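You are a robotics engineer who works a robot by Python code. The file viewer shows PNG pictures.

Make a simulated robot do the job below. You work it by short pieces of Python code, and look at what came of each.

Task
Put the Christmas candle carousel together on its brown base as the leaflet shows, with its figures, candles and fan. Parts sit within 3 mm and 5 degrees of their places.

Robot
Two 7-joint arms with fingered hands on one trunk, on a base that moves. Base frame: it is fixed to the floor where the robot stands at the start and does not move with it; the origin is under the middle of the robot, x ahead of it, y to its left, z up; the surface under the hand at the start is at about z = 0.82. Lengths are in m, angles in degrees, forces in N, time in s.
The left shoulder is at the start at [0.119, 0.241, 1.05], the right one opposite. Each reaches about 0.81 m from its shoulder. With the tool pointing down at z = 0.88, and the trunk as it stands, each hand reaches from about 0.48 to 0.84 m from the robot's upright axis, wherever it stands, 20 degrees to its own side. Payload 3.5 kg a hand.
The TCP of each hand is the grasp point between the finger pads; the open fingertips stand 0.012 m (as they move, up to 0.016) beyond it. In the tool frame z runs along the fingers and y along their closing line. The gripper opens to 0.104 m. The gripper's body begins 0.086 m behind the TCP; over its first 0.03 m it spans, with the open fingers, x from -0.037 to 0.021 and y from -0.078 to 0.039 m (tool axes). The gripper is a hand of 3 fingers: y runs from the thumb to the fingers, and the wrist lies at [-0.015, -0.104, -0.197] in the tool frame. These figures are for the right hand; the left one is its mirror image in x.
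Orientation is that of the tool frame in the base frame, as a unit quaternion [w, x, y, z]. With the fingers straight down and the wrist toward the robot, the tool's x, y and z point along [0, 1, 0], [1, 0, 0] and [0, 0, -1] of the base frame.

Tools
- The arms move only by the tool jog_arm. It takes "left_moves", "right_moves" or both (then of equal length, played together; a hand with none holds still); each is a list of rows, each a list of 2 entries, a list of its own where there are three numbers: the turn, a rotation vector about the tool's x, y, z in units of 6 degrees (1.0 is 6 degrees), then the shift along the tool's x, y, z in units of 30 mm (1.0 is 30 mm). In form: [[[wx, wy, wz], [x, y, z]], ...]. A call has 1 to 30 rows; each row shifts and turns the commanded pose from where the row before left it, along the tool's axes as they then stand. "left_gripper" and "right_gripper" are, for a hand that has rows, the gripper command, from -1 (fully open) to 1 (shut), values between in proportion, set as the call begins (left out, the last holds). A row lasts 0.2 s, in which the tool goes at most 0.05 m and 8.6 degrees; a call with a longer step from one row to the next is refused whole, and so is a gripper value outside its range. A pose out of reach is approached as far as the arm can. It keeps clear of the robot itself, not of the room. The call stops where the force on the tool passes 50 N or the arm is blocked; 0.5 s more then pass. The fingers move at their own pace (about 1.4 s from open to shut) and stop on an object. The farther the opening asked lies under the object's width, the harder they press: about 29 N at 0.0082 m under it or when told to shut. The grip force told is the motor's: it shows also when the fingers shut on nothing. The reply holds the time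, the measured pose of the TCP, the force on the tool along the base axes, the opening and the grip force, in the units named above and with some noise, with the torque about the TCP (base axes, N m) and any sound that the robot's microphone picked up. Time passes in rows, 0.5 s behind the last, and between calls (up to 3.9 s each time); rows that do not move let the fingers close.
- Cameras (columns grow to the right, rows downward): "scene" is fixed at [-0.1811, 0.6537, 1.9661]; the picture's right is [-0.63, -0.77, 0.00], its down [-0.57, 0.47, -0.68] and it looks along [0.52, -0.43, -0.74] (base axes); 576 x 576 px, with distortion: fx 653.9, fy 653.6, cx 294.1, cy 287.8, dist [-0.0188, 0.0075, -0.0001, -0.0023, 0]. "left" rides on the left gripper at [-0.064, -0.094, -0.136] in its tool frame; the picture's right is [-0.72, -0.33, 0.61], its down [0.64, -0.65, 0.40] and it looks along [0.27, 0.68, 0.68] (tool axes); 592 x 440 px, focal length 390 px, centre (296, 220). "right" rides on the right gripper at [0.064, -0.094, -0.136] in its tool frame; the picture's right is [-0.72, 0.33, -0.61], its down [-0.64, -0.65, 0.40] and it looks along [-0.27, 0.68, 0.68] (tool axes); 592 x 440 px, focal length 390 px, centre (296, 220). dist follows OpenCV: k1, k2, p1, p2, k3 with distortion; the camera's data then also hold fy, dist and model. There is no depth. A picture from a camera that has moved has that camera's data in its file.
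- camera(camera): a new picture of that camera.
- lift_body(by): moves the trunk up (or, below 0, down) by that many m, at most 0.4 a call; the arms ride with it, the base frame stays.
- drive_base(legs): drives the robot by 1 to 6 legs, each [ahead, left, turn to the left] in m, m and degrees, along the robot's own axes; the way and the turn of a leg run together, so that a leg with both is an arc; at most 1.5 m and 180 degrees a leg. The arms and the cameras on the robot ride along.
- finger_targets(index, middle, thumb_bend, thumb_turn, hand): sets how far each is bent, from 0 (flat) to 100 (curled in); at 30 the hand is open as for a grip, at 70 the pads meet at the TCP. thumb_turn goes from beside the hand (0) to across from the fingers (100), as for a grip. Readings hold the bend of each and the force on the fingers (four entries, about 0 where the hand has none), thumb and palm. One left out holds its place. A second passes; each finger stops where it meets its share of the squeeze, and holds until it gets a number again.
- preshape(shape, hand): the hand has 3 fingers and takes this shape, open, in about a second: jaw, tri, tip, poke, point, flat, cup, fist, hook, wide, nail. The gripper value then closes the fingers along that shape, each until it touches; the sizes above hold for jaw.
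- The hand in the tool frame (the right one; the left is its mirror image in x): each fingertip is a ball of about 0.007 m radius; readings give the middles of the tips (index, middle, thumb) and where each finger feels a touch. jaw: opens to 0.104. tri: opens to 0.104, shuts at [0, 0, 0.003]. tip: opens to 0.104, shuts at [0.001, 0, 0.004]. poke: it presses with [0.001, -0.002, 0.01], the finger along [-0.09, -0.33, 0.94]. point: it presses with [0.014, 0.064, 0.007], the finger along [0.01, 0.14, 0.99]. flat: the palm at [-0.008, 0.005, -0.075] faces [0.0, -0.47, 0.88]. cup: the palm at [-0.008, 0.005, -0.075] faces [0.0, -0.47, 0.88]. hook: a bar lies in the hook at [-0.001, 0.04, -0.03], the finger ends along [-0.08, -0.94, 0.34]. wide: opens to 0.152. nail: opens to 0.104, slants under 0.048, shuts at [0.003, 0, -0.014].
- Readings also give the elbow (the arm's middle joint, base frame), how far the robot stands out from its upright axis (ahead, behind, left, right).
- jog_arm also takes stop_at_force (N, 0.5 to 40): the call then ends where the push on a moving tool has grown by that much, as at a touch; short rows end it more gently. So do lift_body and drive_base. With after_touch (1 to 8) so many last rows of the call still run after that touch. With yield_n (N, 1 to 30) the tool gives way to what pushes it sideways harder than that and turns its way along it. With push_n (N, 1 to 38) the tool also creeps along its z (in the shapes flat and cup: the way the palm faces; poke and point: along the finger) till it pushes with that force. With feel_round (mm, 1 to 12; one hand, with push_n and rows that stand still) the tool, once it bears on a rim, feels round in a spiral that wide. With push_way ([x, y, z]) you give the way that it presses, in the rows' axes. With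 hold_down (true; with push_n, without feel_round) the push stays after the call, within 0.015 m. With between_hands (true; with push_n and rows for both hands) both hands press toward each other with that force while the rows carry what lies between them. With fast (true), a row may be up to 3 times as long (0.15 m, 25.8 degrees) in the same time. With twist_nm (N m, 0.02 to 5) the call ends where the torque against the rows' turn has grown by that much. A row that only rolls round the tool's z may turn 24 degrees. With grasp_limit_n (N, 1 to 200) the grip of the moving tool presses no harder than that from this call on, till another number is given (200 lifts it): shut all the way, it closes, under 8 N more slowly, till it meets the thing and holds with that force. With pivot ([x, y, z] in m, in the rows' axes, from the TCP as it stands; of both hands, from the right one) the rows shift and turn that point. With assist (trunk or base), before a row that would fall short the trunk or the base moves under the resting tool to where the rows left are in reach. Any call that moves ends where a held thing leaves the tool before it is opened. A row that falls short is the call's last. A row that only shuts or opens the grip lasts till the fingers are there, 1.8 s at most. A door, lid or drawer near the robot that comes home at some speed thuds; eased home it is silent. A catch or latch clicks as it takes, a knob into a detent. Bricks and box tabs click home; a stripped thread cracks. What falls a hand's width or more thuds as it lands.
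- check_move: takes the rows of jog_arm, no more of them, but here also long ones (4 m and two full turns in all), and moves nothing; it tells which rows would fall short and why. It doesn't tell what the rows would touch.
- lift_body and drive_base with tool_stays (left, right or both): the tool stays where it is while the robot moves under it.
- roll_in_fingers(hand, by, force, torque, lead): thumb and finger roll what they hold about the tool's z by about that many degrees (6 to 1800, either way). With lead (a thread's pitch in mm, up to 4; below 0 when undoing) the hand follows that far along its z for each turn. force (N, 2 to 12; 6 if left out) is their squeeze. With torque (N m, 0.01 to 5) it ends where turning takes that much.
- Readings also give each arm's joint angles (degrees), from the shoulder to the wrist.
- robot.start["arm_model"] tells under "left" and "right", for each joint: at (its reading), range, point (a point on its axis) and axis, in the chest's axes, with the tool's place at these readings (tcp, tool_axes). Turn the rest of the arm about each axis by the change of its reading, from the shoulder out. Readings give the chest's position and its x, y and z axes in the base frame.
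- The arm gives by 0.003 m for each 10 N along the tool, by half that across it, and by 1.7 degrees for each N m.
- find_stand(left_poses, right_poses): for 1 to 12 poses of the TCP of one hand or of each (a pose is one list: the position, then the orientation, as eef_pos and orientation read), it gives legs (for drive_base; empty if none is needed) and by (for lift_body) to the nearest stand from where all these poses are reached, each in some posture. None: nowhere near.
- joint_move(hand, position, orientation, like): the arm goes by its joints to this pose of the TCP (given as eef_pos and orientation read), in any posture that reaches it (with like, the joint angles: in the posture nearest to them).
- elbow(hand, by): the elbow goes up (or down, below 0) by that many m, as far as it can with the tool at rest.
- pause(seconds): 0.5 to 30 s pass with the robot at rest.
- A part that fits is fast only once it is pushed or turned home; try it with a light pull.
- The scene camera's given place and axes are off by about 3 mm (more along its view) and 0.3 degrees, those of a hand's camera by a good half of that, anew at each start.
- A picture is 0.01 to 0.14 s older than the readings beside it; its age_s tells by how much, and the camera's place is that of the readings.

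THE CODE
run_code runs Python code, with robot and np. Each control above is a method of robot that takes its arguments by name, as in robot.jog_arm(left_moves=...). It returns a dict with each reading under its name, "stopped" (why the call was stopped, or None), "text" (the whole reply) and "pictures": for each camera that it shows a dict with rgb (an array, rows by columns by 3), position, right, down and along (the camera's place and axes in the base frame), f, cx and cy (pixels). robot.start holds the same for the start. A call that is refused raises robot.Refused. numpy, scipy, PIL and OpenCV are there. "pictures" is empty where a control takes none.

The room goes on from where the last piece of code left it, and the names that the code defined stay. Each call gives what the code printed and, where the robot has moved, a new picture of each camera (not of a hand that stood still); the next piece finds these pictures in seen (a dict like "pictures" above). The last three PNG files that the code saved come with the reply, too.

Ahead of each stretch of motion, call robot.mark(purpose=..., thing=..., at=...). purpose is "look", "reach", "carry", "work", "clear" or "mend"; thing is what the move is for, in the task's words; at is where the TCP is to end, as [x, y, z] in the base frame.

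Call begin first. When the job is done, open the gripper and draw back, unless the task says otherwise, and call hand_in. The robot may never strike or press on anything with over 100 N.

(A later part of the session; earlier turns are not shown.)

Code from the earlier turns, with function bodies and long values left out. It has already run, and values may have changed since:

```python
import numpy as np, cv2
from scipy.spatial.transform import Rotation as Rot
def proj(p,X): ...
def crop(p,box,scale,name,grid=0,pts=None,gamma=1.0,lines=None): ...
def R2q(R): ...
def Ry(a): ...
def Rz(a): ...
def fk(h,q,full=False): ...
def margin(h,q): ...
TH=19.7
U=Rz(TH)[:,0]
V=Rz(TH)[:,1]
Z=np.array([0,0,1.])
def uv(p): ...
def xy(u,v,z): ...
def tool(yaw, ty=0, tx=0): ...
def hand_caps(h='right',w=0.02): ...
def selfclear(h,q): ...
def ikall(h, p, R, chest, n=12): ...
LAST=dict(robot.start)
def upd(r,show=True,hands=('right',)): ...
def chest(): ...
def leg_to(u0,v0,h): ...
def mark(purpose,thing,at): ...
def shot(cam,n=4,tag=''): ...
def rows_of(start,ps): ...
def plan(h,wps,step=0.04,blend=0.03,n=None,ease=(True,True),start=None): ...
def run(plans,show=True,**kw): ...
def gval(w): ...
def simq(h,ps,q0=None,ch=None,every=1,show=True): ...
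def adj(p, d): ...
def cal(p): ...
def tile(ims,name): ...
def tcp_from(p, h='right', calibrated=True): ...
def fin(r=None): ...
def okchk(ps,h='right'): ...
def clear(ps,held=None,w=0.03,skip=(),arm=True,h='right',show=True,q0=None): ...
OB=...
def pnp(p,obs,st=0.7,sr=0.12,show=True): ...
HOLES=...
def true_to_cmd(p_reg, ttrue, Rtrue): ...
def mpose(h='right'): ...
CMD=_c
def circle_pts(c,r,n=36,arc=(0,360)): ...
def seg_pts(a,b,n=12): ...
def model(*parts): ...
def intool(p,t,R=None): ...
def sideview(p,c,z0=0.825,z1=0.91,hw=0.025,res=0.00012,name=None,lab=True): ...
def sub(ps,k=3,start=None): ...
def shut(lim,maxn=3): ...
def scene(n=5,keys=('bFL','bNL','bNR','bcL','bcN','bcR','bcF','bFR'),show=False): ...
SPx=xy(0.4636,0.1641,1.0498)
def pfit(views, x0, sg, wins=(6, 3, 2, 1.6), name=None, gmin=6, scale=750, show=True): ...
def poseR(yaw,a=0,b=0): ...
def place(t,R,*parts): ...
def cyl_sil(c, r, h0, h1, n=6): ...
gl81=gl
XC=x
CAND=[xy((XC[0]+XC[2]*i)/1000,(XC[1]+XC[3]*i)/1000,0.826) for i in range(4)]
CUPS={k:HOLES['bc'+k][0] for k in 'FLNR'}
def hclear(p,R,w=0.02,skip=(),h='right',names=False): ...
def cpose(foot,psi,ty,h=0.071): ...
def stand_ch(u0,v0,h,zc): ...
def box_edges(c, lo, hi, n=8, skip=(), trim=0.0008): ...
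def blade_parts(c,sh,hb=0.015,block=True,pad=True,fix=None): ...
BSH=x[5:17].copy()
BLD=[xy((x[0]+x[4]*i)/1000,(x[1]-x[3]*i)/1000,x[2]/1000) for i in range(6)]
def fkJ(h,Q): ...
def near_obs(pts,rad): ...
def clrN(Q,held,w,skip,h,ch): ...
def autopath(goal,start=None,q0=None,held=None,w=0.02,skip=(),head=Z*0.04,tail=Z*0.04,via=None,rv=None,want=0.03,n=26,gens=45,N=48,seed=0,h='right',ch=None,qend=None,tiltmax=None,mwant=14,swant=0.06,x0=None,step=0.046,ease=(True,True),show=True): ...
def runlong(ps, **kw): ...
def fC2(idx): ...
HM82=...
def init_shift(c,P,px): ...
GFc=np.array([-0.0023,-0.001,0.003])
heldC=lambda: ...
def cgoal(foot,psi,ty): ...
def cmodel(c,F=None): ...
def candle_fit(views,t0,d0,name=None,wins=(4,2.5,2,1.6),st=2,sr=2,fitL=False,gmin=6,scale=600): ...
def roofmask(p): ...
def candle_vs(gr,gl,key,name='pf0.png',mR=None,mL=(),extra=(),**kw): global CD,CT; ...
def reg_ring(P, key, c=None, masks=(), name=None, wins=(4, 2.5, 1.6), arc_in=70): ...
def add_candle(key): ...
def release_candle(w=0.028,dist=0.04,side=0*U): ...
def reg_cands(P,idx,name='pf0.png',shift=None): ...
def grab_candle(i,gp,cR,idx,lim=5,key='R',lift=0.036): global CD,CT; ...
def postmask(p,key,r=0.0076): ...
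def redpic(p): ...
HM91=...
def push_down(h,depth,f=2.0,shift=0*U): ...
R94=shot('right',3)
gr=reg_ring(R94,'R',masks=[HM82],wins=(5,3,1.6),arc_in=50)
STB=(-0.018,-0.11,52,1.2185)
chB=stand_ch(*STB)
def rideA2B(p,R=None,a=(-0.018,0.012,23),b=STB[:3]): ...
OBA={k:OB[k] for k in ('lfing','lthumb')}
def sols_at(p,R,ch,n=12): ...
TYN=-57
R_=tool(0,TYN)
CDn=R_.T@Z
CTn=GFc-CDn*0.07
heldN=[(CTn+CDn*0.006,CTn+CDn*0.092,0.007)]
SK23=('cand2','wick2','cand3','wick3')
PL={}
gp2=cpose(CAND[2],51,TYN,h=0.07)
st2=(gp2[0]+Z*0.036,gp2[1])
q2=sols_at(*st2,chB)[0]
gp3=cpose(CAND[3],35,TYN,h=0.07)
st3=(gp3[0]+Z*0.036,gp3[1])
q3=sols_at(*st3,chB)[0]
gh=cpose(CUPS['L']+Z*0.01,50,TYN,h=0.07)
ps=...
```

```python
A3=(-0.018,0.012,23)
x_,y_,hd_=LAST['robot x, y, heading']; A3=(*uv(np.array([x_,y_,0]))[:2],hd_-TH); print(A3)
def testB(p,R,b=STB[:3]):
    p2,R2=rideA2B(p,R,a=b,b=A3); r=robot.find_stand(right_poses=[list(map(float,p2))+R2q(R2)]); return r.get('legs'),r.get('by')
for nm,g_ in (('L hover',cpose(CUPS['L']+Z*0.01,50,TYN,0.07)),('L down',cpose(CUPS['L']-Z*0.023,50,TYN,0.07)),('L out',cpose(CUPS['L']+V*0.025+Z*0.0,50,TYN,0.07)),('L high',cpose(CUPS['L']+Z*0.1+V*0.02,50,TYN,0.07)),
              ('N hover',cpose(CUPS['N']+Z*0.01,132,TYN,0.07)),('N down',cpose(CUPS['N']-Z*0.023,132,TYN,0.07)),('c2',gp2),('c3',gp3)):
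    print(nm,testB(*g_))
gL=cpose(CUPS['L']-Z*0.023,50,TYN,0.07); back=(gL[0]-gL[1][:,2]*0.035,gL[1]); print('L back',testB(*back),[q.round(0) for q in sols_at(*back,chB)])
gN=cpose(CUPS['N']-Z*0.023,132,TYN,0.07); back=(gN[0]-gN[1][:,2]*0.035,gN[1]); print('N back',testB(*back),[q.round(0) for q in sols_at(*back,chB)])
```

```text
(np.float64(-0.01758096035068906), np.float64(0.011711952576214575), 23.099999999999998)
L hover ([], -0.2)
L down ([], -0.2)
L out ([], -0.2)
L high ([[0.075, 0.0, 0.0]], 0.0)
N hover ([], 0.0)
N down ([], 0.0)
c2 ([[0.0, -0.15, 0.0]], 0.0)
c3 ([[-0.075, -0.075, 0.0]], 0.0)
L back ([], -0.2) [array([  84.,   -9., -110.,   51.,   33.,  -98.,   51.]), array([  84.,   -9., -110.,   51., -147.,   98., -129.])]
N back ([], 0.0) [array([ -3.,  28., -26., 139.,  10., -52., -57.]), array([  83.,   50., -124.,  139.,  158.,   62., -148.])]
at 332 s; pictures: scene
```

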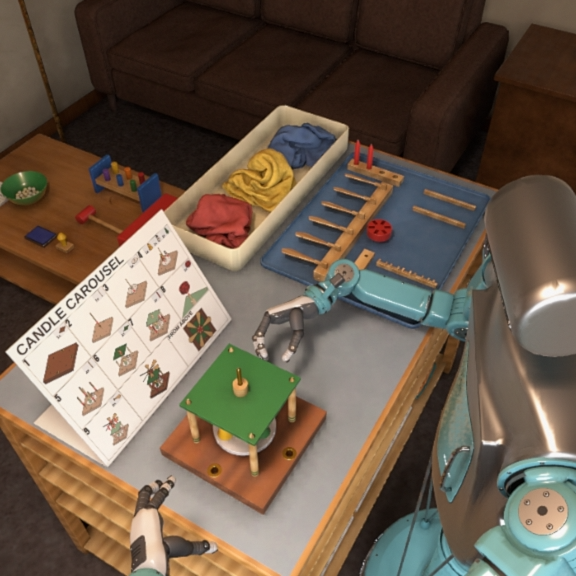

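```python
toA=lambda g_,b=STB[:3]:rideA2B(g_[0],g_[1],a=b,b=A3)
pre2=(gp2[0]-gp2[1][:,2]*0.035+Z*0.05,gp2[1]); gA=toA(pre2); print(uv(gA[0]))
OBB={k:OB[k] for k in OBA}; OB.update(OBA)
R_=CMD['right'][1]; rv0=Rot.from_matrix(gA[1]@R_.T).as_rotvec(); print(np.degrees(np.linalg.norm(rv0)))
psA=autopath(gA,w=0.028,head=-R_[:,2]*0.04+Z*0.03,tail=Z*0.01,via=[xy(0.55,-0.2,1.0),xy(0.55,-0.45,1.0),xy(0.45,-0.7,1.0)],qend=q2,gens=50); _=simq('right',psA,every=3); print(okchk(psA[:30]))
OB.update(OBB)
def chk(ps):
    r=robot.check_move(right_moves=rows_of(CMD['right'],ps)); return r['text'].split('\n')[0]
seq=psA[2::4]+[gA,toA(gp2),toA(st2)]
print(chk(seq))
print(chk(seq+[toA(g_) for g_ in PL['N',130][0][1::2]]+[toA(gN)]))
print(chk(seq+[toA(st3),toA(gp3)]+[toA(g_) for g_ in PL['L'][0][::2]]+[toA(gL)]))
```

```text
[ 0.2489 -0.794   0.9648]
131.07548272775082
autopath cost 12.7 rows 21 clear 43 self 81 margin 23 err 0.0000 len 0.87 qend [ -41.   30.  103.   64.   92.  -58. -125.]
0 [0.484 0.012 0.925] [  4.  19.  12. 104.  84. -62.  16.] err 0.000 self 0.076 elbow [ 0.18 -0.27  0.93]
3 [ 0.467 -0.112  0.923] [-10.  27.  28. 112.  88. -66.   8.] err 0.000 self 0.100 elbow [ 0.14 -0.34  0.96]
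6 [ 0.437 -0.243  0.9  ] [-26.  27.  47. 114.  90. -68. -11.] err 0.000 self 0.101 elbow [ 0.08 -0.38  0.99]
9 [ 0.407 -0.375  0.91 ] [-37.  26.  65. 113.  90. -70. -30.] err 0.000 self 0.099 elbow [ 0.03 -0.39  1.02]
12 [ 0.37  -0.505  0.925] [-42.  24.  79. 105.  89. -70. -55.] err 0.000 self 0.096 elbow [ 0.01 -0.4   1.04]
15 [ 0.323 -0.632  0.939] [-43.  24.  90.  91.  90. -67. -84.] err 0.000 self 0.095 elbow [ 0.   -0.4   1.04]
18 [ 0.269 -0.755  0.962] [ -42.   27.   99.   73.   91.  -60. -113.] err 0.000 self 0.103 elbow [ 0.01 -0.41  1.05]
20 [ 0.249 -0.794  0.965] [ -41.   30.  102.   64.   92.  -58. -125.] err 0.000 self 0.109 elbow [ 0.03 -0.42  1.05]
True
every row is in reach
every row is in reach
right hand would fall short: row 22, 23, 24, 25, 26 (row 22: joint 1, 2 at its end (1 is at the shoulder); short by 0.039 m and 2.0 degrees; another posture of the arm reaches the last pose; with assist the robot looks for a place from which the rows are in reach)
at 332 s; pictures: scene
```

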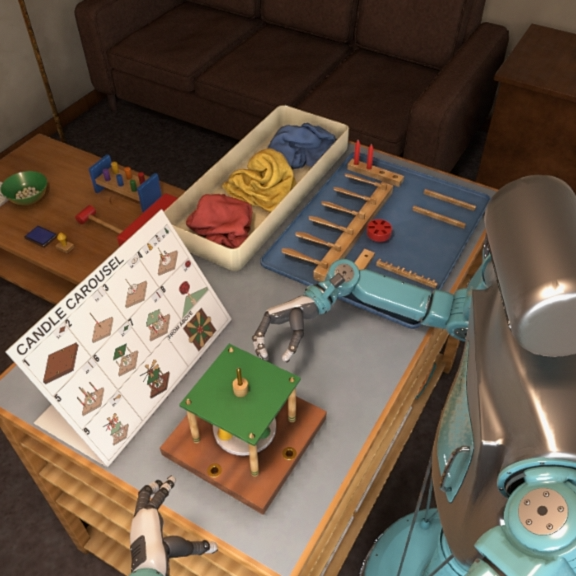

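```python
mark('reach','candle',gp2[0])
r=run({'right':psA},right_gripper=gval(0.027)); fin()
leg=leg_to(*STB[:3]); print(leg)
pb={h_:CMD[h_] for h_ in CMD}; x0_,y0_,h0_=LAST['robot x, y, heading']
r=robot.drive_base(legs=[leg]); upd(r)
x_,y_,hd_=LAST['robot x, y, heading']; B3=(*uv(np.array([x_,y_,0]))[:2],hd_-TH); print('stand',np.round(B3,4))
for h_ in CMD: CMD[h_]=mpose(h_)
print(uv(CMD['right'][0]),uv(pre2[0]))
R95=shot('right',3); L95=shot('left',4)
crop(L95,(0,0,592,440),2,'l.png',pts=proj(cal(L95),np.array([v[0] for v in HOLES.values()]+[SPx])))
_,P_,T_=fC2([2,3])(np.zeros(6),cal(R95)); crop(R95,(0,0,592,440),2,'r.png',pts=proj(cal(R95),P_[::4]))
```

```text
t=336.9 stopped=None
  right uv [ 0.2488 -0.7941  0.966 ] F [0.1, -0.6, 0.1] M [0.01, -0.01, 0.0] w 0.0278 gf 0.0 q [-40.9, 29.8, 102.9, 64.4, 91.6, -58.1, -125.9]
  >> right joints allow a turn about the tool's z of: [360.0, -140.0]
   right n 21 meas-cmd mm [ 0.5 -0.   1.2] deg [-0.37 -0.18  0.25]
  tips [[0.0064, 0.0212, 0.0036], [-0.0113, 0.0199, 0.0042], [0.0006, -0.0218, 0.0029]] ff [0.1, 0.0, 0.1, 0.1, 0.0, 0.0] bend [59.0, 59.0, 59.0, 100.0] touch None
[-0.07530577016911595, -0.09726835273225946, 28.900000000000006]
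t=339.1 stopped=None
  right uv [ 0.6054 -0.6835  0.9666] F [0.4, 0.0, -0.6] M [-0.02, 0.02, 0.0] w 0.0278 gf 0.0 q [-40.9, 29.7, 102.8, 64.6, 91.4, -58.0, -125.6]
stand [-0.0166 -0.1093 52.1   ]
[ 0.606  -0.6835  0.9669] [ 0.6047 -0.6866  0.9648]
at 339 s; pictures: scene, right, left, l.png, r.png
```

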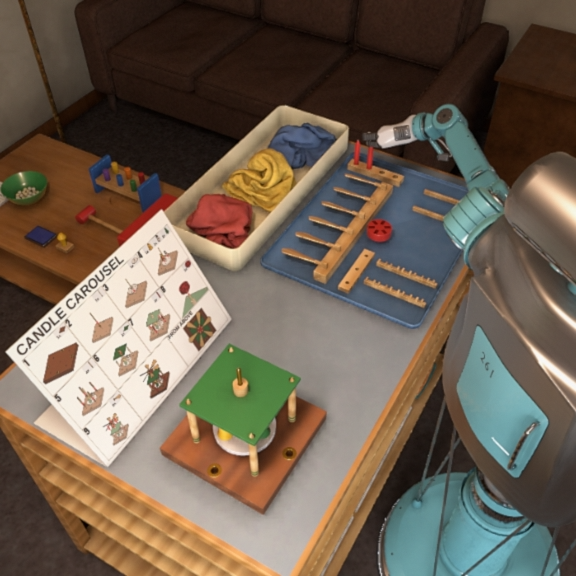

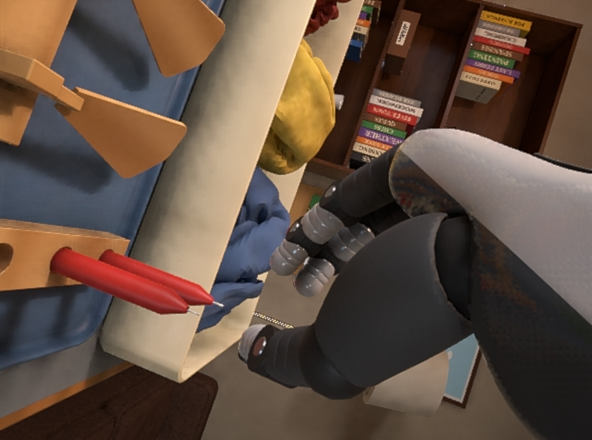

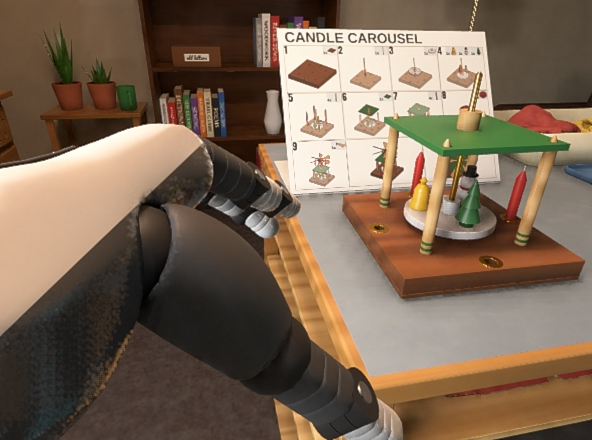

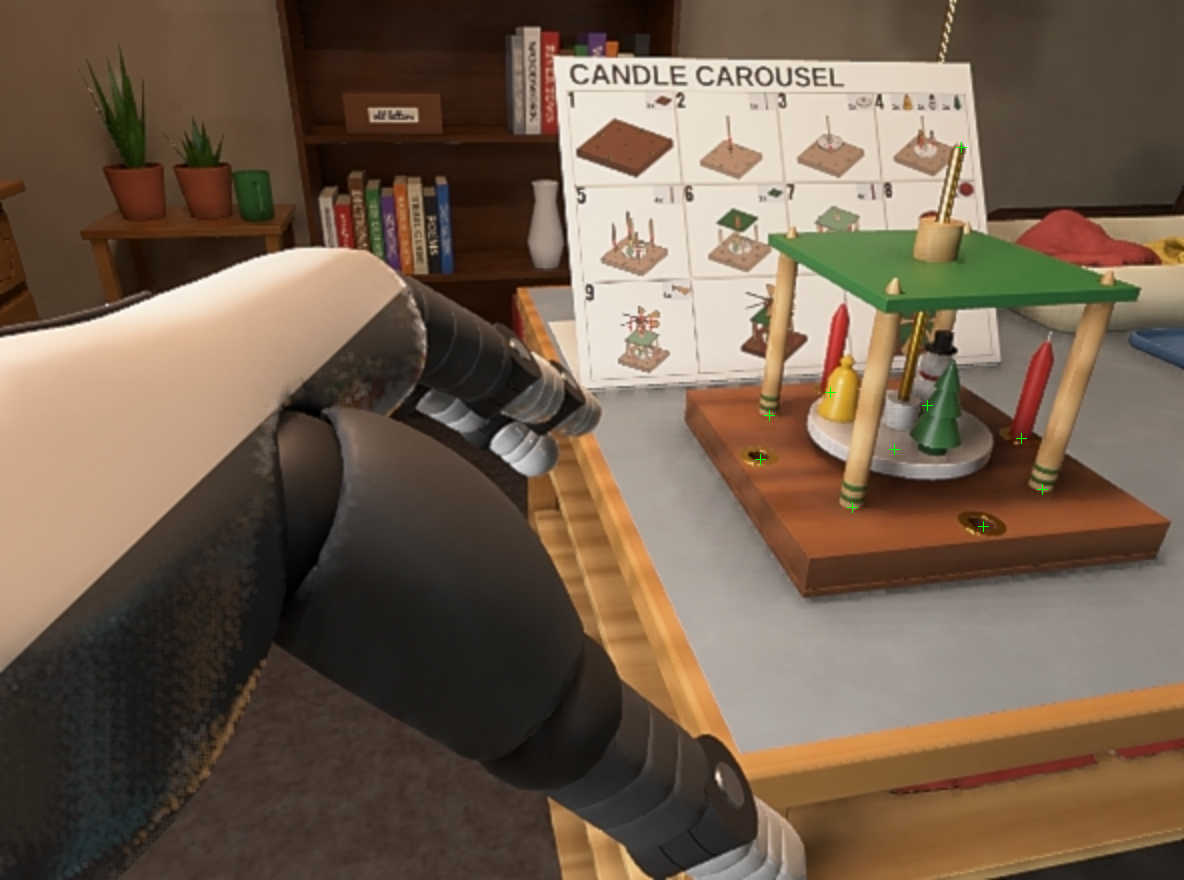

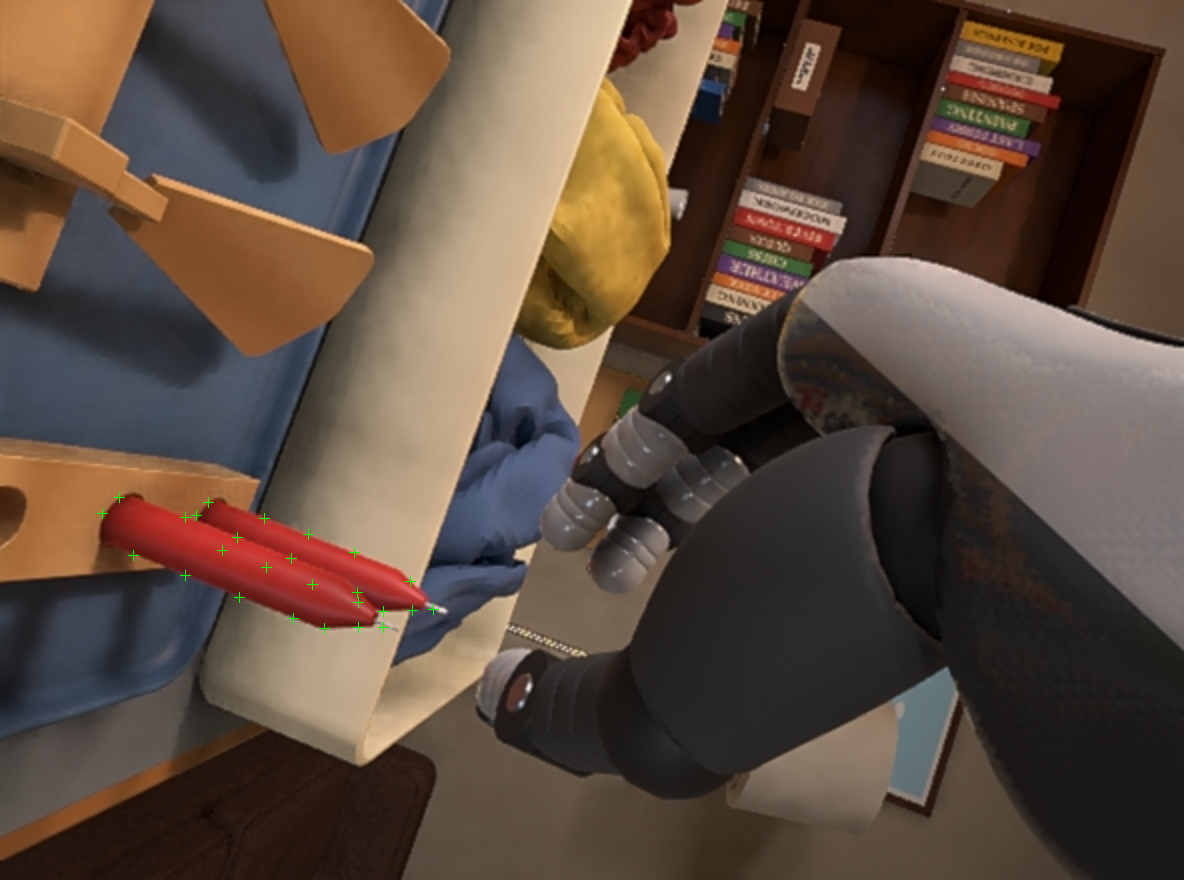

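```python
ROOFT=xy(463.71,163.62,982.64)/1000; ROOFR=poseR(0.85)
def car_parts(p,a=0.117,zb=0.8496,posts=True):
    c=p['position']; t=xy(0.4635,0.1641,zb); R=poseR(0); cl=R.T@(c-t); K=[(a,a),(-a,a),(-a,-a),(a,-a)]; fr=[cl[1]>a,-cl[0]>a,-cl[1]>a,cl[0]>a]; B=[]
    for i in range(4):
        if fr[i]: B.append(seg_pts((*K[i],0),(*K[(i+1)%4],0),30))
        if fr[i] or fr[i-1]: B.append(seg_pts((*K[i],-0.003),(*K[i],-0.022),6))
    out=[place(t,R,*B)]
    cl=ROOFR.T@(c-ROOFT); out.append(place(ROOFT,ROOFR,*box_edges(cl,(-0.0776,-0.0776,-0.0076),(0.0776,0.0776,0),14),*cyl_sil(cl,0.0132,0.002,0.02,6)))
    for k in 'LN': out.append(place(CUPS[k],np.eye(3),circle_pts((0,0,0),0.01335,24)))
    return model(*out)
x,sd=pfit([(gl81,lambda x,p:(p,)+car_parts(p,x[0]/1000,x[1]/1000),[])],[117,849.6],[1,0.3],wins=(3,2,1.6)); print(x,sd); BA=x/1000
def reg_left(P,c=None,name=None,wins=(4,2.5,1.6),masks=(),s=(1.5,0.15)):
    c=c or cal(P); M=car_parts(c,*BA)
    x,sd=pfit([(c,lambda x,p:(adj(p,x),)+M,list(masks))],np.zeros(6),[s[0]]*3+[s[1]]*3,wins=wins,name=name,show=name is not None); return adj(c,x),x,sd
GL1,x,sd=reg_left(L95,name='pf0.png'); print(x.round(2),sd.round(2),uv(GL1['position']))
def left(n=3,show=False):
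    P=shot('left',n); q=dict(GL1); q['rgb']=P['rgb']; q2,x,sd=reg_left(P,q,wins=(1.6,),s=(0.3,0.03))
    if show: print(x.round(2))
    return q2
def fC3(idx,bl=(4,5)):
    def f(x,p):
        pp,P,T=fC2(idx)(x,p); Ps=[(P,T)]
        for i in bl: R=poseR(1.3); Ps.append(place(BLD[i],R,*blade_parts(R.T@(p['position']-BLD[i]),BSH)))
        return (pp,)+model(*Ps)
    return f
c=cal(R95); x,sd=pfit([(c,fC3([2,3]),[HM82])],np.zeros(6),[1.5,1.5,1.5,.15,.15,.15],wins=(5,3,2,1.6),name='pf1.png',scale=800); cR=adj(c,x); print(x.round(2),sd.round(2),(uv(tcp_from(cR)[0]-mpose()[0])*1000).round(1))
```

```text
pfit med 0.19 n [253]
[116.1046 849.6112] [0.0562 0.1169]
  pfit med 0.17 n [263]
[ 1.34  0.57 -0.25 -0.16 -0.04  0.07] [0.34 0.42 0.25 0.04 0.04 0.03] [0.0267 0.4662 1.1011]
  pfit med 0.33 n [252]
[-1.99  0.83 -0.93  0.19  0.45  0.05] [0.16 0.14 0.09 0.03 0.04 0.03] [-0.9 -1.4 -1.9]
at 339 s; pictures: pf0.png, pf1.png
```

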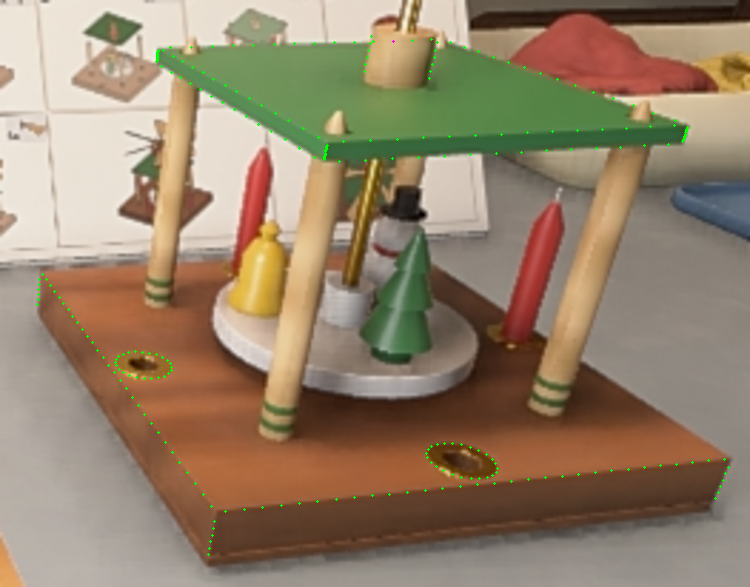

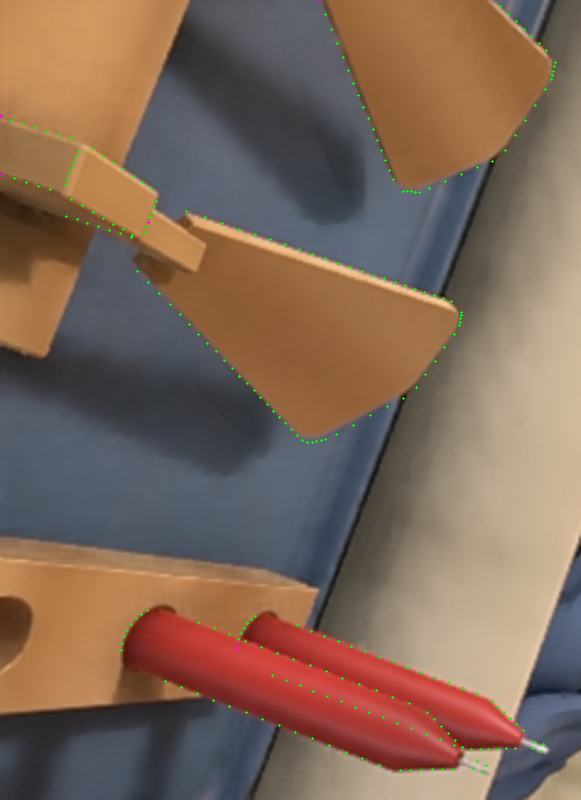

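```python
GFc=np.array([-0.0023,-0.0015,0.003])
gp2=cpose(CAND[2],51,TYN,h=0.070); gg=true_to_cmd(cR,*gp2); tz=gg[1][:,2]
ps=plan('right',[(gg[0]-tz*0.034,gg[1]),(gg[0]-tz*0.02,gg[1])],n=4,blend=0.015,ease=(True,False)); ps2=plan('right',[gg],n=3,start=ps[-1],ease=(False,True))
clear(sub(ps+ps2),None,0.028,skip=('cand2','wick2'))
r=run({'right':ps+ps2},stop_at_force=2.5); fin()
R96=shot('right',3); c=cal(R96); c['position']=c['position']+(cR['position']-cal(R95)['position'])
x,sd=pfit([(c,fC3([2,3]),[HM82])],np.zeros(6),[1.5,1.5,1.5,.2,.2,.2],wins=(6,3,2,1.6),name='pf1.png',scale=800); cR96=adj(c,x); print(x.round(2),sd.round(2),'grasp pt',(intool(cR96,CAND[2]+Z*0.07)*1000).round(1))
S=scene(4); crop(S,(335,115,415,195),9,'s.png')
```

```text
clear: hand-cand3 11@20, hand-wick3 15@20, hand-bl5 21@20, hand-crack 40@20, hand-tray 48@20, hand-bl4 55@20
t=342.9 stopped=None
  right uv [ 0.6279 -0.703   0.8964] F [-0.4, -0.4, 0.3] M [0.0, 0.0, 0.01] w 0.0278 gf 0.1 q [-35.2, 39.9, 102.9, 38.0, 94.5, -57.2, -145.7]
  >> right joints allow a turn about the tool's z of: [360.0, -190.0]
   right n 7 meas-cmd mm [ 0.   0.6 -0.4] deg [0.22 0.05 0.01]
  tips [[0.0064, 0.0212, 0.0036], [-0.0113, 0.0199, 0.0042], [0.0006, -0.0218, 0.0029]] ff [0.1, 0.0, 0.0, 0.1, 0.1, 0.0] bend [59.0, 59.0, 59.0, 100.0] touch None
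  pfit med 0.37 n [187]
[ 1.31  1.16 -3.45  0.14  0.2   0.22] [0.09 0.14 0.11 0.04 0.03 0.05] grasp pt [-1.8  2.   5.1]
at 343 s; pictures: scene, right, pf1.png, s.png
```

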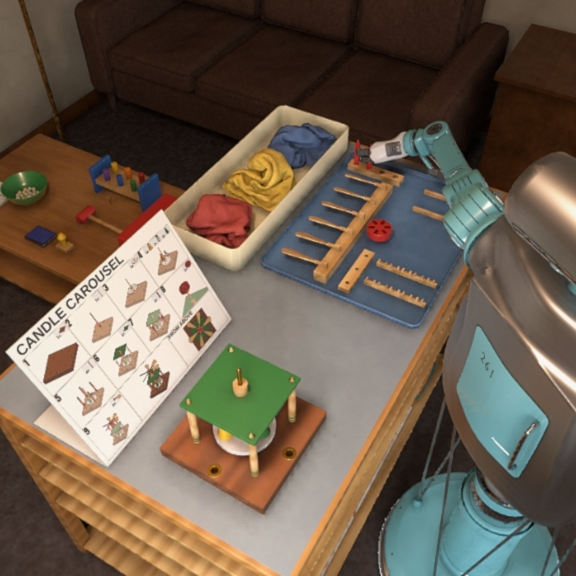

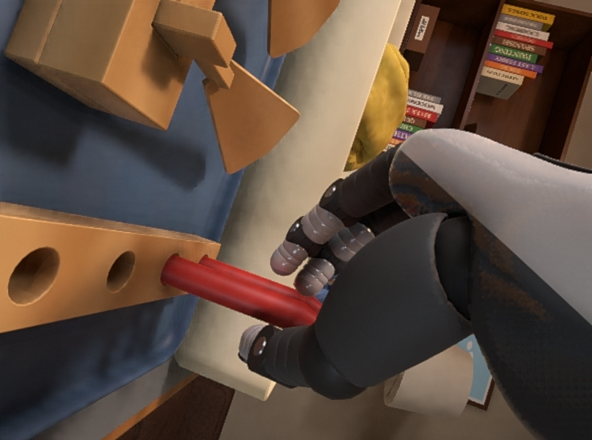

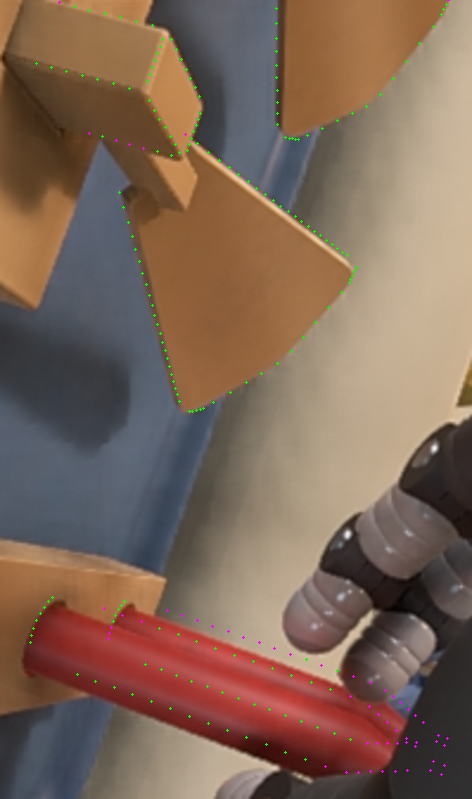

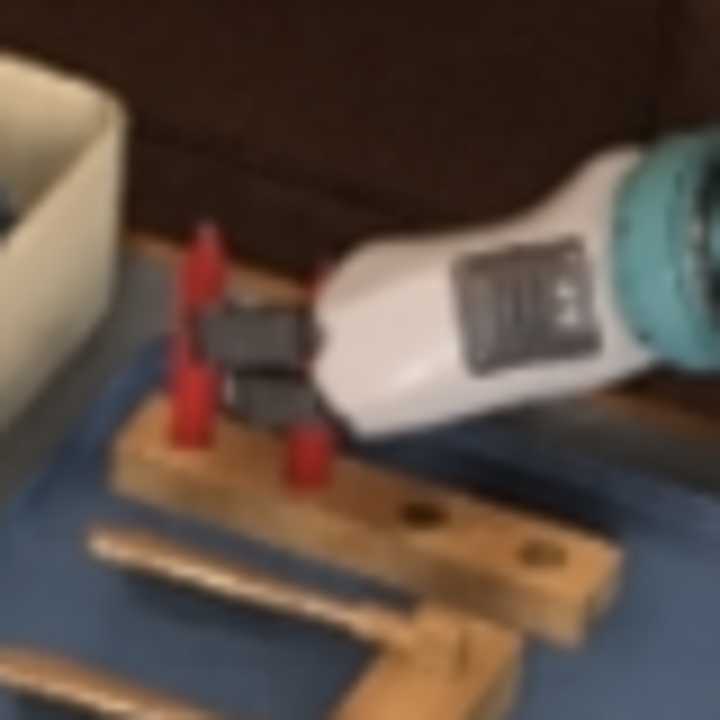

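```python
def fC4(idx,holes):
    def f(x,p):
        pp,P,T=fC2(idx)(x,p); return (pp,)+model((P,T),*[place(CAND[i]+Z*XC[9]/1000,np.eye(3),circle_pts((0,0,0),x[6]/1000,36)) for i in holes])
    return f
c=cal(R96); c=pnp(c,[(CAND[0]+Z*0.0168,np.array([34,276]),1.0),(CAND[1]+Z*0.0168,np.array([121,271]),1.0)],st=2,sr=0.1)
x,sd=pfit([(c,fC4([2],[0,1]),[HM82])],np.r_[np.zeros(6),7.5],[1.5,1.5,1.5,.15,.15,.15,.3],wins=(5,3,2,1.6),name='pf1.png',scale=1100,gmin=4); cR96=adj(c,x[:6]); print(x.round(2),sd.round(2),'grasp pt',(intool(cR96,CAND[2]+Z*0.07)*1000).round(1),(uv(tcp_from(cR96)[0]-mpose()[0])*1000).round(1))
```

```text
pnp right 2 [-0.59 -0.73 -0.3  -0.   -0.    0.  ] res [0.2 0.2]
  pfit med 0.29 n [106]
[-0.99 -0.01 -0.48  0.02  0.41 -0.24  7.69] [0.46 0.19 0.3  0.05 0.12 0.08 0.03] grasp pt [-2.2 -2.   3.6] [-0.5 -1.  -1.1]
at 343 s; pictures: pf1.png
```

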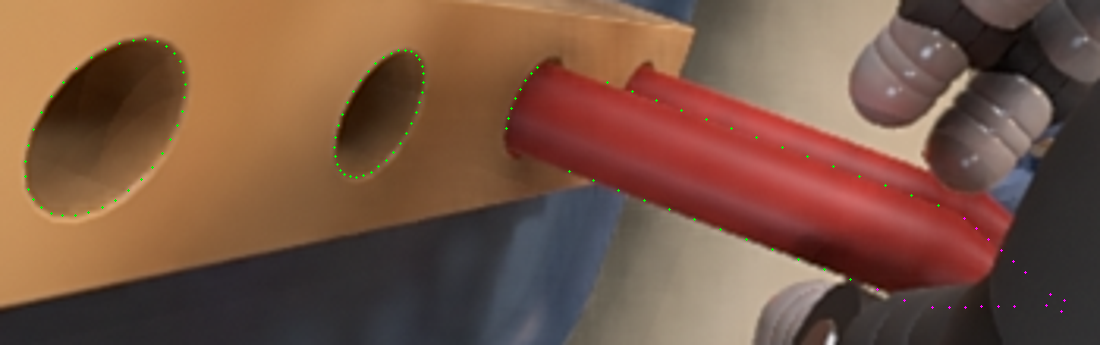

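```python
tt,Rt=tcp_from(cR96); CT,CD=Rt.T@(CAND[2]-tt),Rt.T@Z
shut(5); mark('carry','candle',CUPS['N']+Z*0.05); p,R=CMD['right']
r=run({'right':[(p+Z*z,R) for z in (0.002,0.006,0.011,0.016,0.021,0.028,0.036)]},stop_at_force=3); fin()
OB.pop('cand2'); OB.pop('wick2')
R97=shot('right',3); c=cal(R97); tt,Rt=tcp_from(c); print(CT*1000,np.degrees(np.arctan2(CD[0],-CD[2])))
t,d=candle_fit([(c,[HM91])],tt+Rt@CT,Rt@CD,'pf0.png',wins=(8,4,2.5,1.6),st=1.0,sr=2,scale=800)
CT,CD=Rt.T@(t-tt),Rt.T@d; print(CT*1000,np.degrees(np.arctan2(CD[0],-CD[2])),np.degrees(uv(d)[:2]),'grasp pt',(CT+CD*0.07)*1000)
```

```text
t=344.4 stopped=None
  right uv [ 0.6274 -0.7031  0.8964] F [0.8, -1.2, -0.4] M [0.0, -0.01, 0.02] w 0.007 gf 5.0 q [-35.3, 39.9, 102.9, 38.2, 94.5, -57.2, -145.6]
  >> right joints allow a turn about the tool's z of: [360.0, -190.0]
   right n 2 meas-cmd mm [0.1 0.3 0.6] deg [0.07 0.04 0.02]
  tips [[0.0061, 0.0086, 0.004], [-0.0112, 0.0087, 0.0038], [0.0001, -0.0132, 0.0028]] ff [2.0, 2.3, 0.0, 0.0, 4.8, 0.0] bend [69.0, 68.0, 66.0, 100.0] touch [[0.0058, 0.0044, 0.0062], [-0.01, 0.0039, 0.0025], [-0.0015, -0.0087, 0.0045]]
t=346.4 stopped=None
  right uv [ 0.6279 -0.7035  0.9328] F [0.2, 0.2, -0.1] M [0.0, 0.0, -0.01] w 0.0064 gf 4.9 q [-38.6, 38.1, 103.1, 46.5, 93.1, -57.6, -137.1]
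  >> right joints allow a turn about the tool's z of: [90.0, -140.0]
   right n 7 meas-cmd mm [ 0.3 -0.1  0.2] deg [-0.02  0.11  0.01]
  tips [[0.0061, 0.0086, 0.004], [-0.0117, 0.0081, 0.0045], [0.0002, -0.0151, 0.0029]] ff [2.4, 2.3, 0.0, 0.0, 5.1, 0.0] bend [68.0, 68.0, 66.0, 100.0] touch [[0.0052, 0.0044, 0.0062], [-0.0104, 0.0035, 0.003], [-0.0011, -0.0094, 0.0047]]
[56.5207 -1.826  41.6655] -57.07056447392474
  pfit med 0.20 n [57]
[55.3755 -1.1548 42.799 ] -55.93017042877573 [-1.0635 -0.1762] grasp pt [-2.5972 -2.5898  3.593 ]
at 346 s; pictures: scene, right, pf0.png
```

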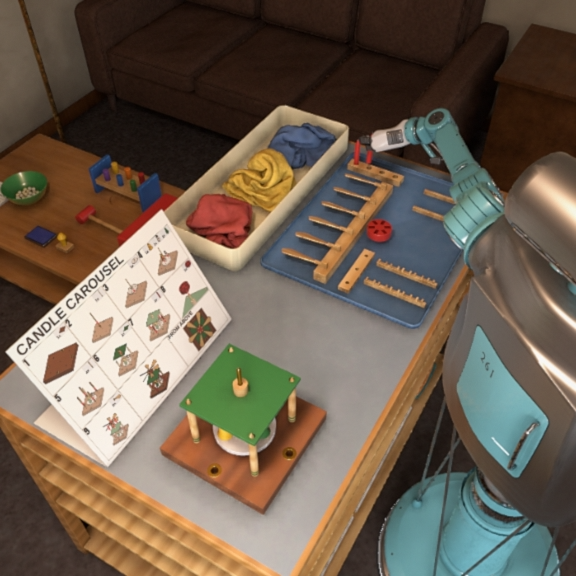

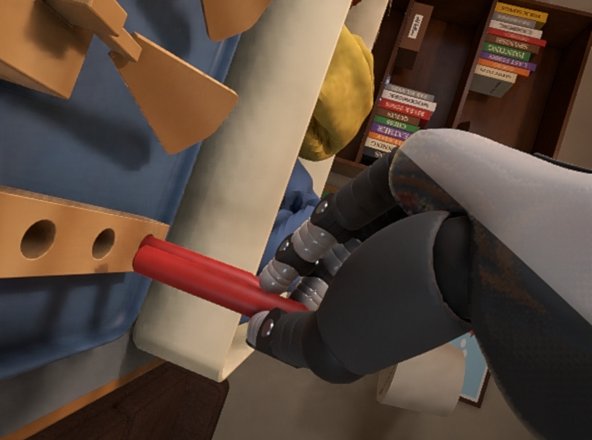

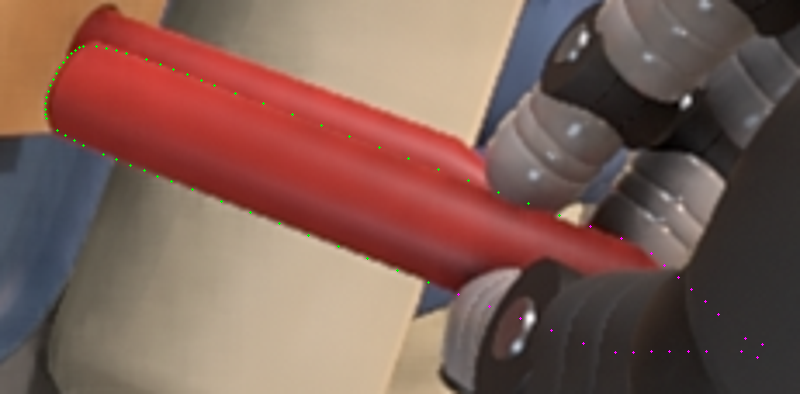

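```python
g=cgoal(CUPS['N']+Z*0.012-U*0.002,134,TYN)
ps=autopath(g,held=heldC(),w=0.012,head=Z*0.06,tail=-g[1][:,2]*0.02+Z*0.02-U*0.02,via=[xy(0.68,-0.5,1.0),xy(0.62,-0.25,1.0),xy(0.42,0.0,1.0)],tiltmax=(CD,30),want=0.028,x0=PL['N',130][1],gens=35,mwant=10,step=0.048)
_=simq('right',ps,every=3); clear(sub(ps),heldC(),0.012); print(okchk(ps[:30]),chk(ps[1::2]+[g]+[(g[0]-Z*0.035,g[1])]))
```

```text
autopath cost 17.3 rows 26 clear 12 self 60 margin 4 err 0.0000 len 1.15 qend [ -0.  14. -15. 136.  23. -63. -77.]
0 [ 0.627 -0.698  0.952] [ -40.   37.  103.   51.   93.  -59. -133.] err 0.000 self 0.125 elbow [ 0.26 -0.47  1.07]
3 [ 0.603 -0.574  0.976] [ -41.   27.  100.   75.   99.  -74. -122.] err 0.000 self 0.104 elbow [ 0.22 -0.46  1.05]
6 [ 0.567 -0.437  0.977] [ -38.   23.   94.   91.  108.  -86. -116.] err 0.000 self 0.093 elbow [ 0.2  -0.45  1.03]
9 [ 0.514 -0.307  1.003] [ -36.   20.   87.  108.  118.  -93. -106.] err 0.000 self 0.087 elbow [ 0.2  -0.43  1.02]
12 [ 0.459 -0.177  1.017] [ -30.   19.   73.  124.  121.  -90. -101.] err 0.000 self 0.084 elbow [ 0.21 -0.41  0.99]
15 [ 0.406 -0.045  1.021] [-20.  22.  49. 133. 114. -83. -98.] err 0.000 self 0.089 elbow [ 0.25 -0.37  0.97]
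18 [0.353 0.087 1.017] [ -2.  24.  17. 132.  98. -74. -96.] err 0.000 self 0.091 elbow [ 0.3  -0.3   0.94]
21 [0.322 0.168 0.987] [  8.  20.  -8. 136.  58. -68. -81.] err 0.000 self 0.078 elbow [ 0.31 -0.24  0.93]
24 [0.346 0.161 0.944] [  0.  14. -16. 139.  23. -65. -76.] err 0.000 self 0.060 elbow [ 0.26 -0.25  0.92]
25 [0.356 0.163 0.932] [ -0.  14. -15. 136.  23. -63. -77.] err 0.000 self 0.061 elbow [ 0.26 -0.26  0.92]
clear: held-base 12@77, held-roof 24@77, hand-roof 24@56, held-cand3 25@0, held-crack 26@0, hand-wick3 26@0
True every row is in reach
at 346 s; pictures: scene
```

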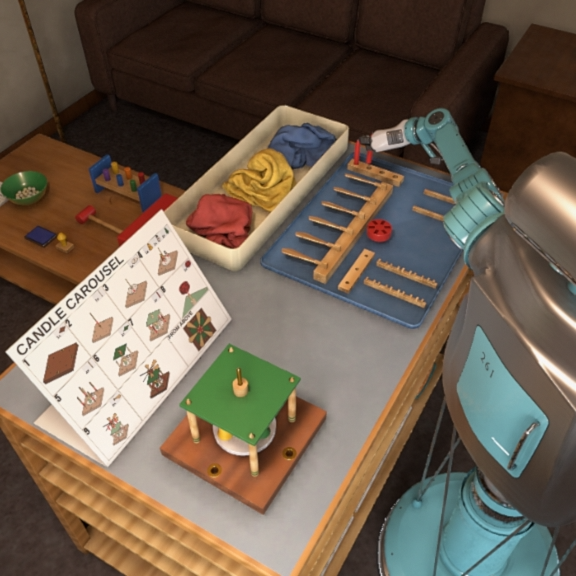

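```python
qs=simq('right',ps,show=False); dn=[(g[0]-Z*z,g[1]) for z in (0.012,0.024,0.036)]; clear(dn,None,0.012,q0=qs[-1]); _=simq('right',dn,q0=qs[-1])
for sw,q in ikall('right',dn[-1][0],dn[-1][1],chest(),12):
    if q[5]<0 and q[1]<90: print(sw,q.round(0),uv(chest()[0]+chest()[1]@fk('right',q,True)[2][3]).round(2),round(selfclear('right',q),3))
xs=autopath.x.copy()
ps2=autopath(g,held=heldC(),w=0.012,head=Z*0.06,tail=-g[1][:,2]*0.02+Z*0.02-U*0.02,via=[xy(0.68,-0.5,1.0),xy(0.62,-0.25,1.0),xy(0.42,0.0,1.0)],tiltmax=(CD,30),want=0.028,x0=xs,gens=45,mwant=10,step=0.048,swant=0.095)
qs=simq('right',ps2,every=3); clear(sub(ps2),heldC(),0.012); clear(dn,None,0.012,q0=qs[-1]); _=simq('right',dn,q0=qs[-1])
```

```text
clear: hand-pNR 31@0, hand-base 32@2, hand-roof 32@0, hand-treeb 33@2, arm-tray 36@0, hand-tree 38@0
0 [0.356 0.163 0.92 ] [ -2.  14. -15. 135.  23. -60. -78.] err 0.000 self 0.062 elbow [ 0.25 -0.26  0.92]
1 [0.356 0.163 0.908] [ -3.  15. -16. 133.  23. -57. -79.] err 0.000 self 0.062 elbow [ 0.25 -0.27  0.92]
2 [0.356 0.163 0.896] [ -4.  15. -16. 131.  23. -54. -80.] err 0.000 self 0.063 elbow [ 0.25 -0.27  0.92]
-15.0 [  -8.  -12.   -1.  131.   27.  -67. -110.] [ 0.13 -0.2   0.92] -0.038
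0.0 [ -7.   1.  -8. 131.  26. -61. -96.] [ 0.18 -0.24  0.92] 0.026
15.0 [ -4.  14. -15. 131.  23. -55. -81.] [ 0.24 -0.27  0.92] 0.06
30.0 [  1.  26. -24. 131.  18. -50. -64.] [ 0.3  -0.29  0.94] 0.09
45.0 [  8.  38. -35. 131.  11. -46. -46.] [ 0.36 -0.29  0.97] 0.116
60.0 [ 21.  47. -51. 131.   3. -44. -26.] [ 0.41 -0.28  1.01] 0.129
75.0 [ 39.  54. -72. 131.  -6. -45.  -6.] [ 0.46 -0.26  1.05] 0.129
90.0 [ 61.  55. -98. 131. -15. -47.  13.] [ 0.49 -0.22  1.1 ] 0.129
105.0 [  82.   50. -121.  131.  -21.  -52.   31.] [ 0.5  -0.18  1.15] 0.129
120.0 [  96.   42. -139.  131.  -25.  -57.   46.] [ 0.5  -0.14  1.19] 0.129
autopath cost 17.5 rows 27 clear 12 self 95 margin 5 err 0.0000 len 1.17 qend [  5.  29. -25. 136.  19. -57. -59.]
0 [ 0.628 -0.699  0.951] [ -40.   37.  103.   51.   93.  -59. -133.] err 0.000 self 0.125 elbow [ 0.26 -0.47  1.07]
3 [ 0.614 -0.577  0.983] [ -42.   30.  100.   73.   99.  -73. -119.] err 0.000 self 0.110 elbow [ 0.23 -0.46  1.06]
6 [ 0.583 -0.442  0.993] [ -40.   27.   95.   88.  108.  -86. -112.] err 0.000 self 0.103 elbow [ 0.22 -0.46  1.04]
9 [ 0.526 -0.317  1.021] [ -38.   24.   89.  107.  118.  -93. -104.] err 0.000 self 0.096 elbow [ 0.21 -0.45  1.03]
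12 [ 0.471 -0.19   1.032] [-33.  25.  77. 124. 121. -90. -97.] err 0.000 self 0.097 elbow [ 0.23 -0.43  1.01]
15 [ 0.419 -0.06   1.034] [-24.  32.  52. 134. 116. -79. -91.] err 0.000 self 0.113 elbow [ 0.28 -0.4   1.  ]
18 [0.368 0.07  1.027] [ -2.  41.  15. 131. 106. -66. -87.] err 0.000 self 0.128 elbow [ 0.36 -0.34  0.99]
21 [0.324 0.174 0.998] [ 19.  37. -17. 130.  73. -58. -73.] err 0.000 self 0.116 elbow [ 0.39 -0.25  0.98]
24 [0.334 0.166 0.958] [ 10.  30. -25. 139.  28. -61. -58.] err 0.000 self 0.100 elbow [ 0.34 -0.26  0.95]
26 [0.356 0.163 0.932] [  5.  29. -25. 136.  19. -57. -59.] err 0.000 self 0.097 elbow [ 0.33 -0.27  0.95]
clear: held-base 12@80, held-roof 24@80, held-cand3 25@0, hand-roof 26@80, held-crack 26@0, hand-wick3 26@0
clear: hand-pNR 31@0, hand-base 32@2, hand-roof 32@0, hand-treeb 33@2, hand-tree 38@0, hand-disc2 39@2
0 [0.356 0.163 0.92 ] [  4.  29. -25. 135.  18. -54. -59.] err 0.000 self 0.097 elbow [ 0.32 -0.28  0.95]
1 [0.356 0.163 0.908] [  3.  29. -26. 133.  18. -51. -60.] err 0.000 self 0.097 elbow [ 0.32 -0.28  0.95]
2 [0.356 0.163 0.896] [  2.  29. -26. 131.  17. -49. -60.] err 0.000 self 0.096 elbow [ 0.32 -0.29  0.95]
at 346 s; pictures: none, as the robot has not moved
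```

```python
assert okchk(ps2)
r=run({'right':ps2}); fin()
R98=shot('right',3); gl=left(3,True); S=scene(4)
gr=reg_ring(R98,'N',masks=[HM91],name='pf1.png',wins=(6,3,1.6),arc_in=100)
tile([sideview(gl,CUPS['N'],0.84,0.96,hw=0.025,res=0.00015),sideview(gr,CUPS['N'],0.84,0.96,hw=0.025,res=0.00015),sideview(S,CUPS['N'],0.83,0.95,hw=0.025,res=0.00015)],'sv.png')
```

```text
t=352.4 stopped=None
  right uv [0.3574 0.1625 0.9288] F [-0.1, 0.4, 0.8] M [-0.01, 0.0, 0.0] w 0.0064 gf 4.7 q [4.5, 27.4, -23.9, 136.2, 19.4, -57.1, -60.9]
  >> right joints allow a turn about the tool's z of: [50.0, -210.0]
   right n 27 meas-cmd mm [ 0.4 -0.5 -2.3] deg [-0.18 -0.11  0.03]
  tips [[0.0062, 0.0083, 0.0038], [-0.0117, 0.0081, 0.0045], [0.0005, -0.0144, 0.0036]] ff [2.0, 2.3, 0.0, 0.1, 4.6, 0.0] bend [69.0, 68.0, 66.0, 100.0] touch [[0.0047, 0.0033, 0.0062], [-0.01, 0.0041, 0.0036], [-0.0015, -0.0093, 0.0038]]
[-0.01  0.07 -0.13  0.   -0.   -0.  ]
   ring reg [-1.37 -1.72 -0.44  0.   -0.   -0.   13.34  7.18]
at 352 s; pictures: scene, right, pf1.png, sv.png
```

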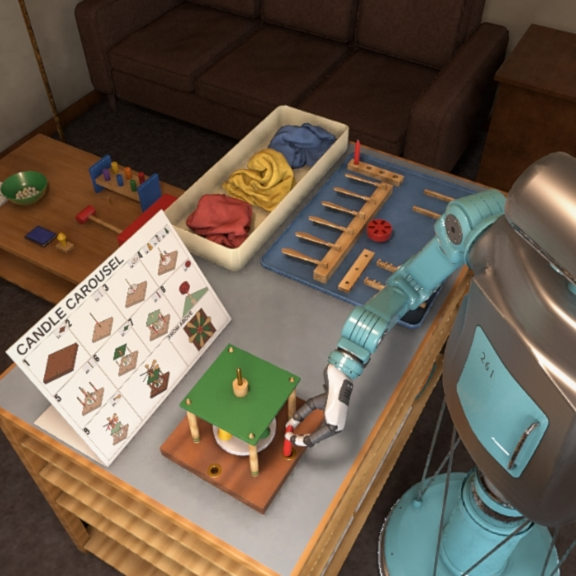

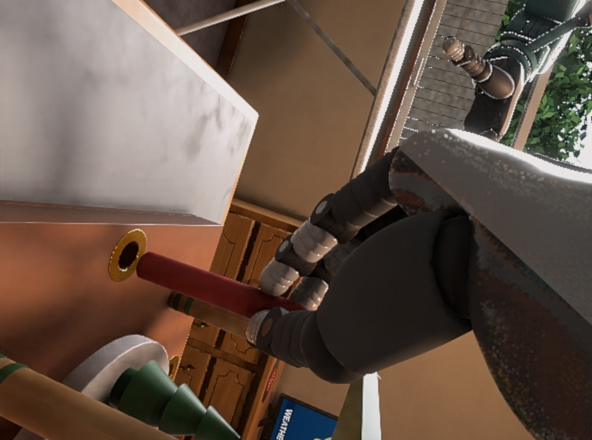

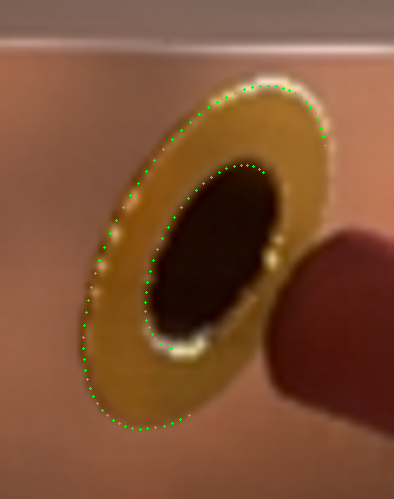

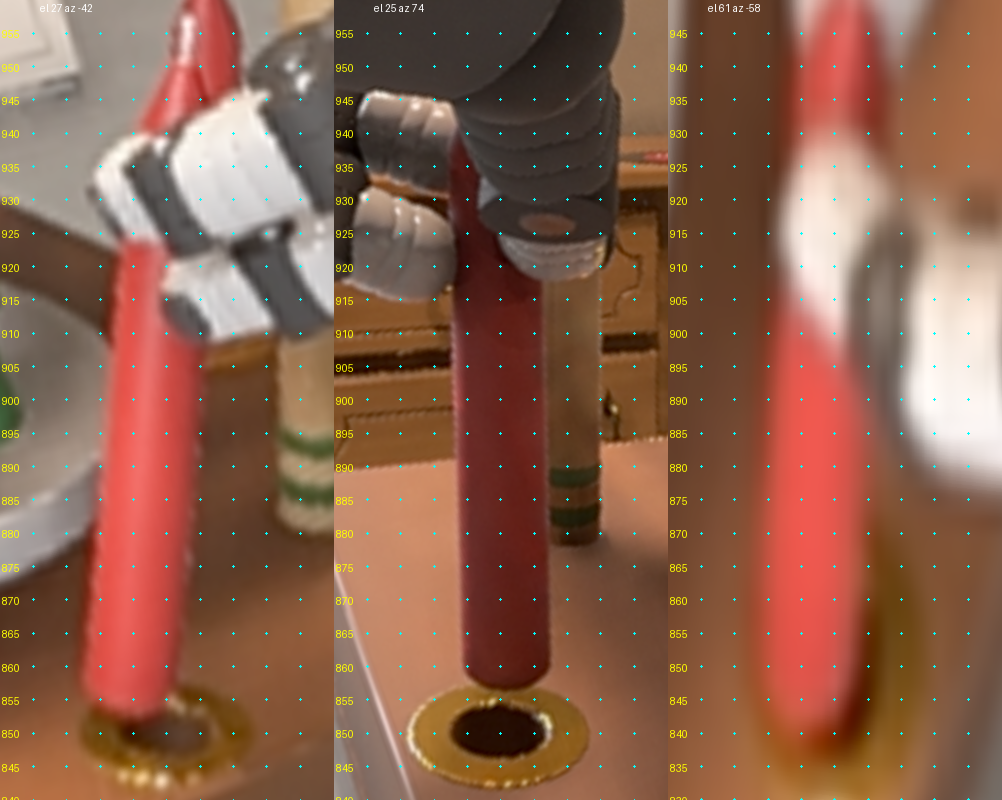

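```python
def handmask(p,w=0.012,grow=0.002):
    tt,Rt=mpose(); ms=[]
    for a,b,r in hand_caps('right',w)[:11]:
        A,B=tt+Rt@a,tt+Rt@b; dist=np.linalg.norm((A+B)/2-p['position']); f=p['f'] if 'f' in p else 650; rr=(r+grow)*f/dist*1.15; c2=proj(p,np.array([A,B])); th=np.linspace(0,6.28,14); 
        ms.append(cv2.convexHull(np.float32(np.vstack([c_+rr*np.c_[np.cos(th),np.sin(th)] for c_ in c2])))[:,0])
    return ms
tt,Rt=tcp_from(gr); gpt=CT+CD*0.07; CD=Ry(-6.0)@CD; print(np.degrees(np.arctan2(CD[0],-CD[2]))); 
if abs(np.degrees(np.arctan2(CD[0],-CD[2])))>56: CD=Ry(12.0)@CD
CT=gpt-CD*0.07
t,d=candle_vs(gr,gl,'N',mR=HM91,mL=handmask(gl),extra=[(S,handmask(S))],wins=(5,3,2,1.6),st=2,sr=3); T_meas=LAST['clock']; print(T_meas)
```

```text
-49.93017042877573
  pfit med 0.21 n [58, 62, 43]
  foot-cup [2.47 5.09 6.73] lean [-2.44 -3.98] in tool [51.5  1.6 51. ] ty -51.3
352.4
at 352 s; pictures: pf0.png
```

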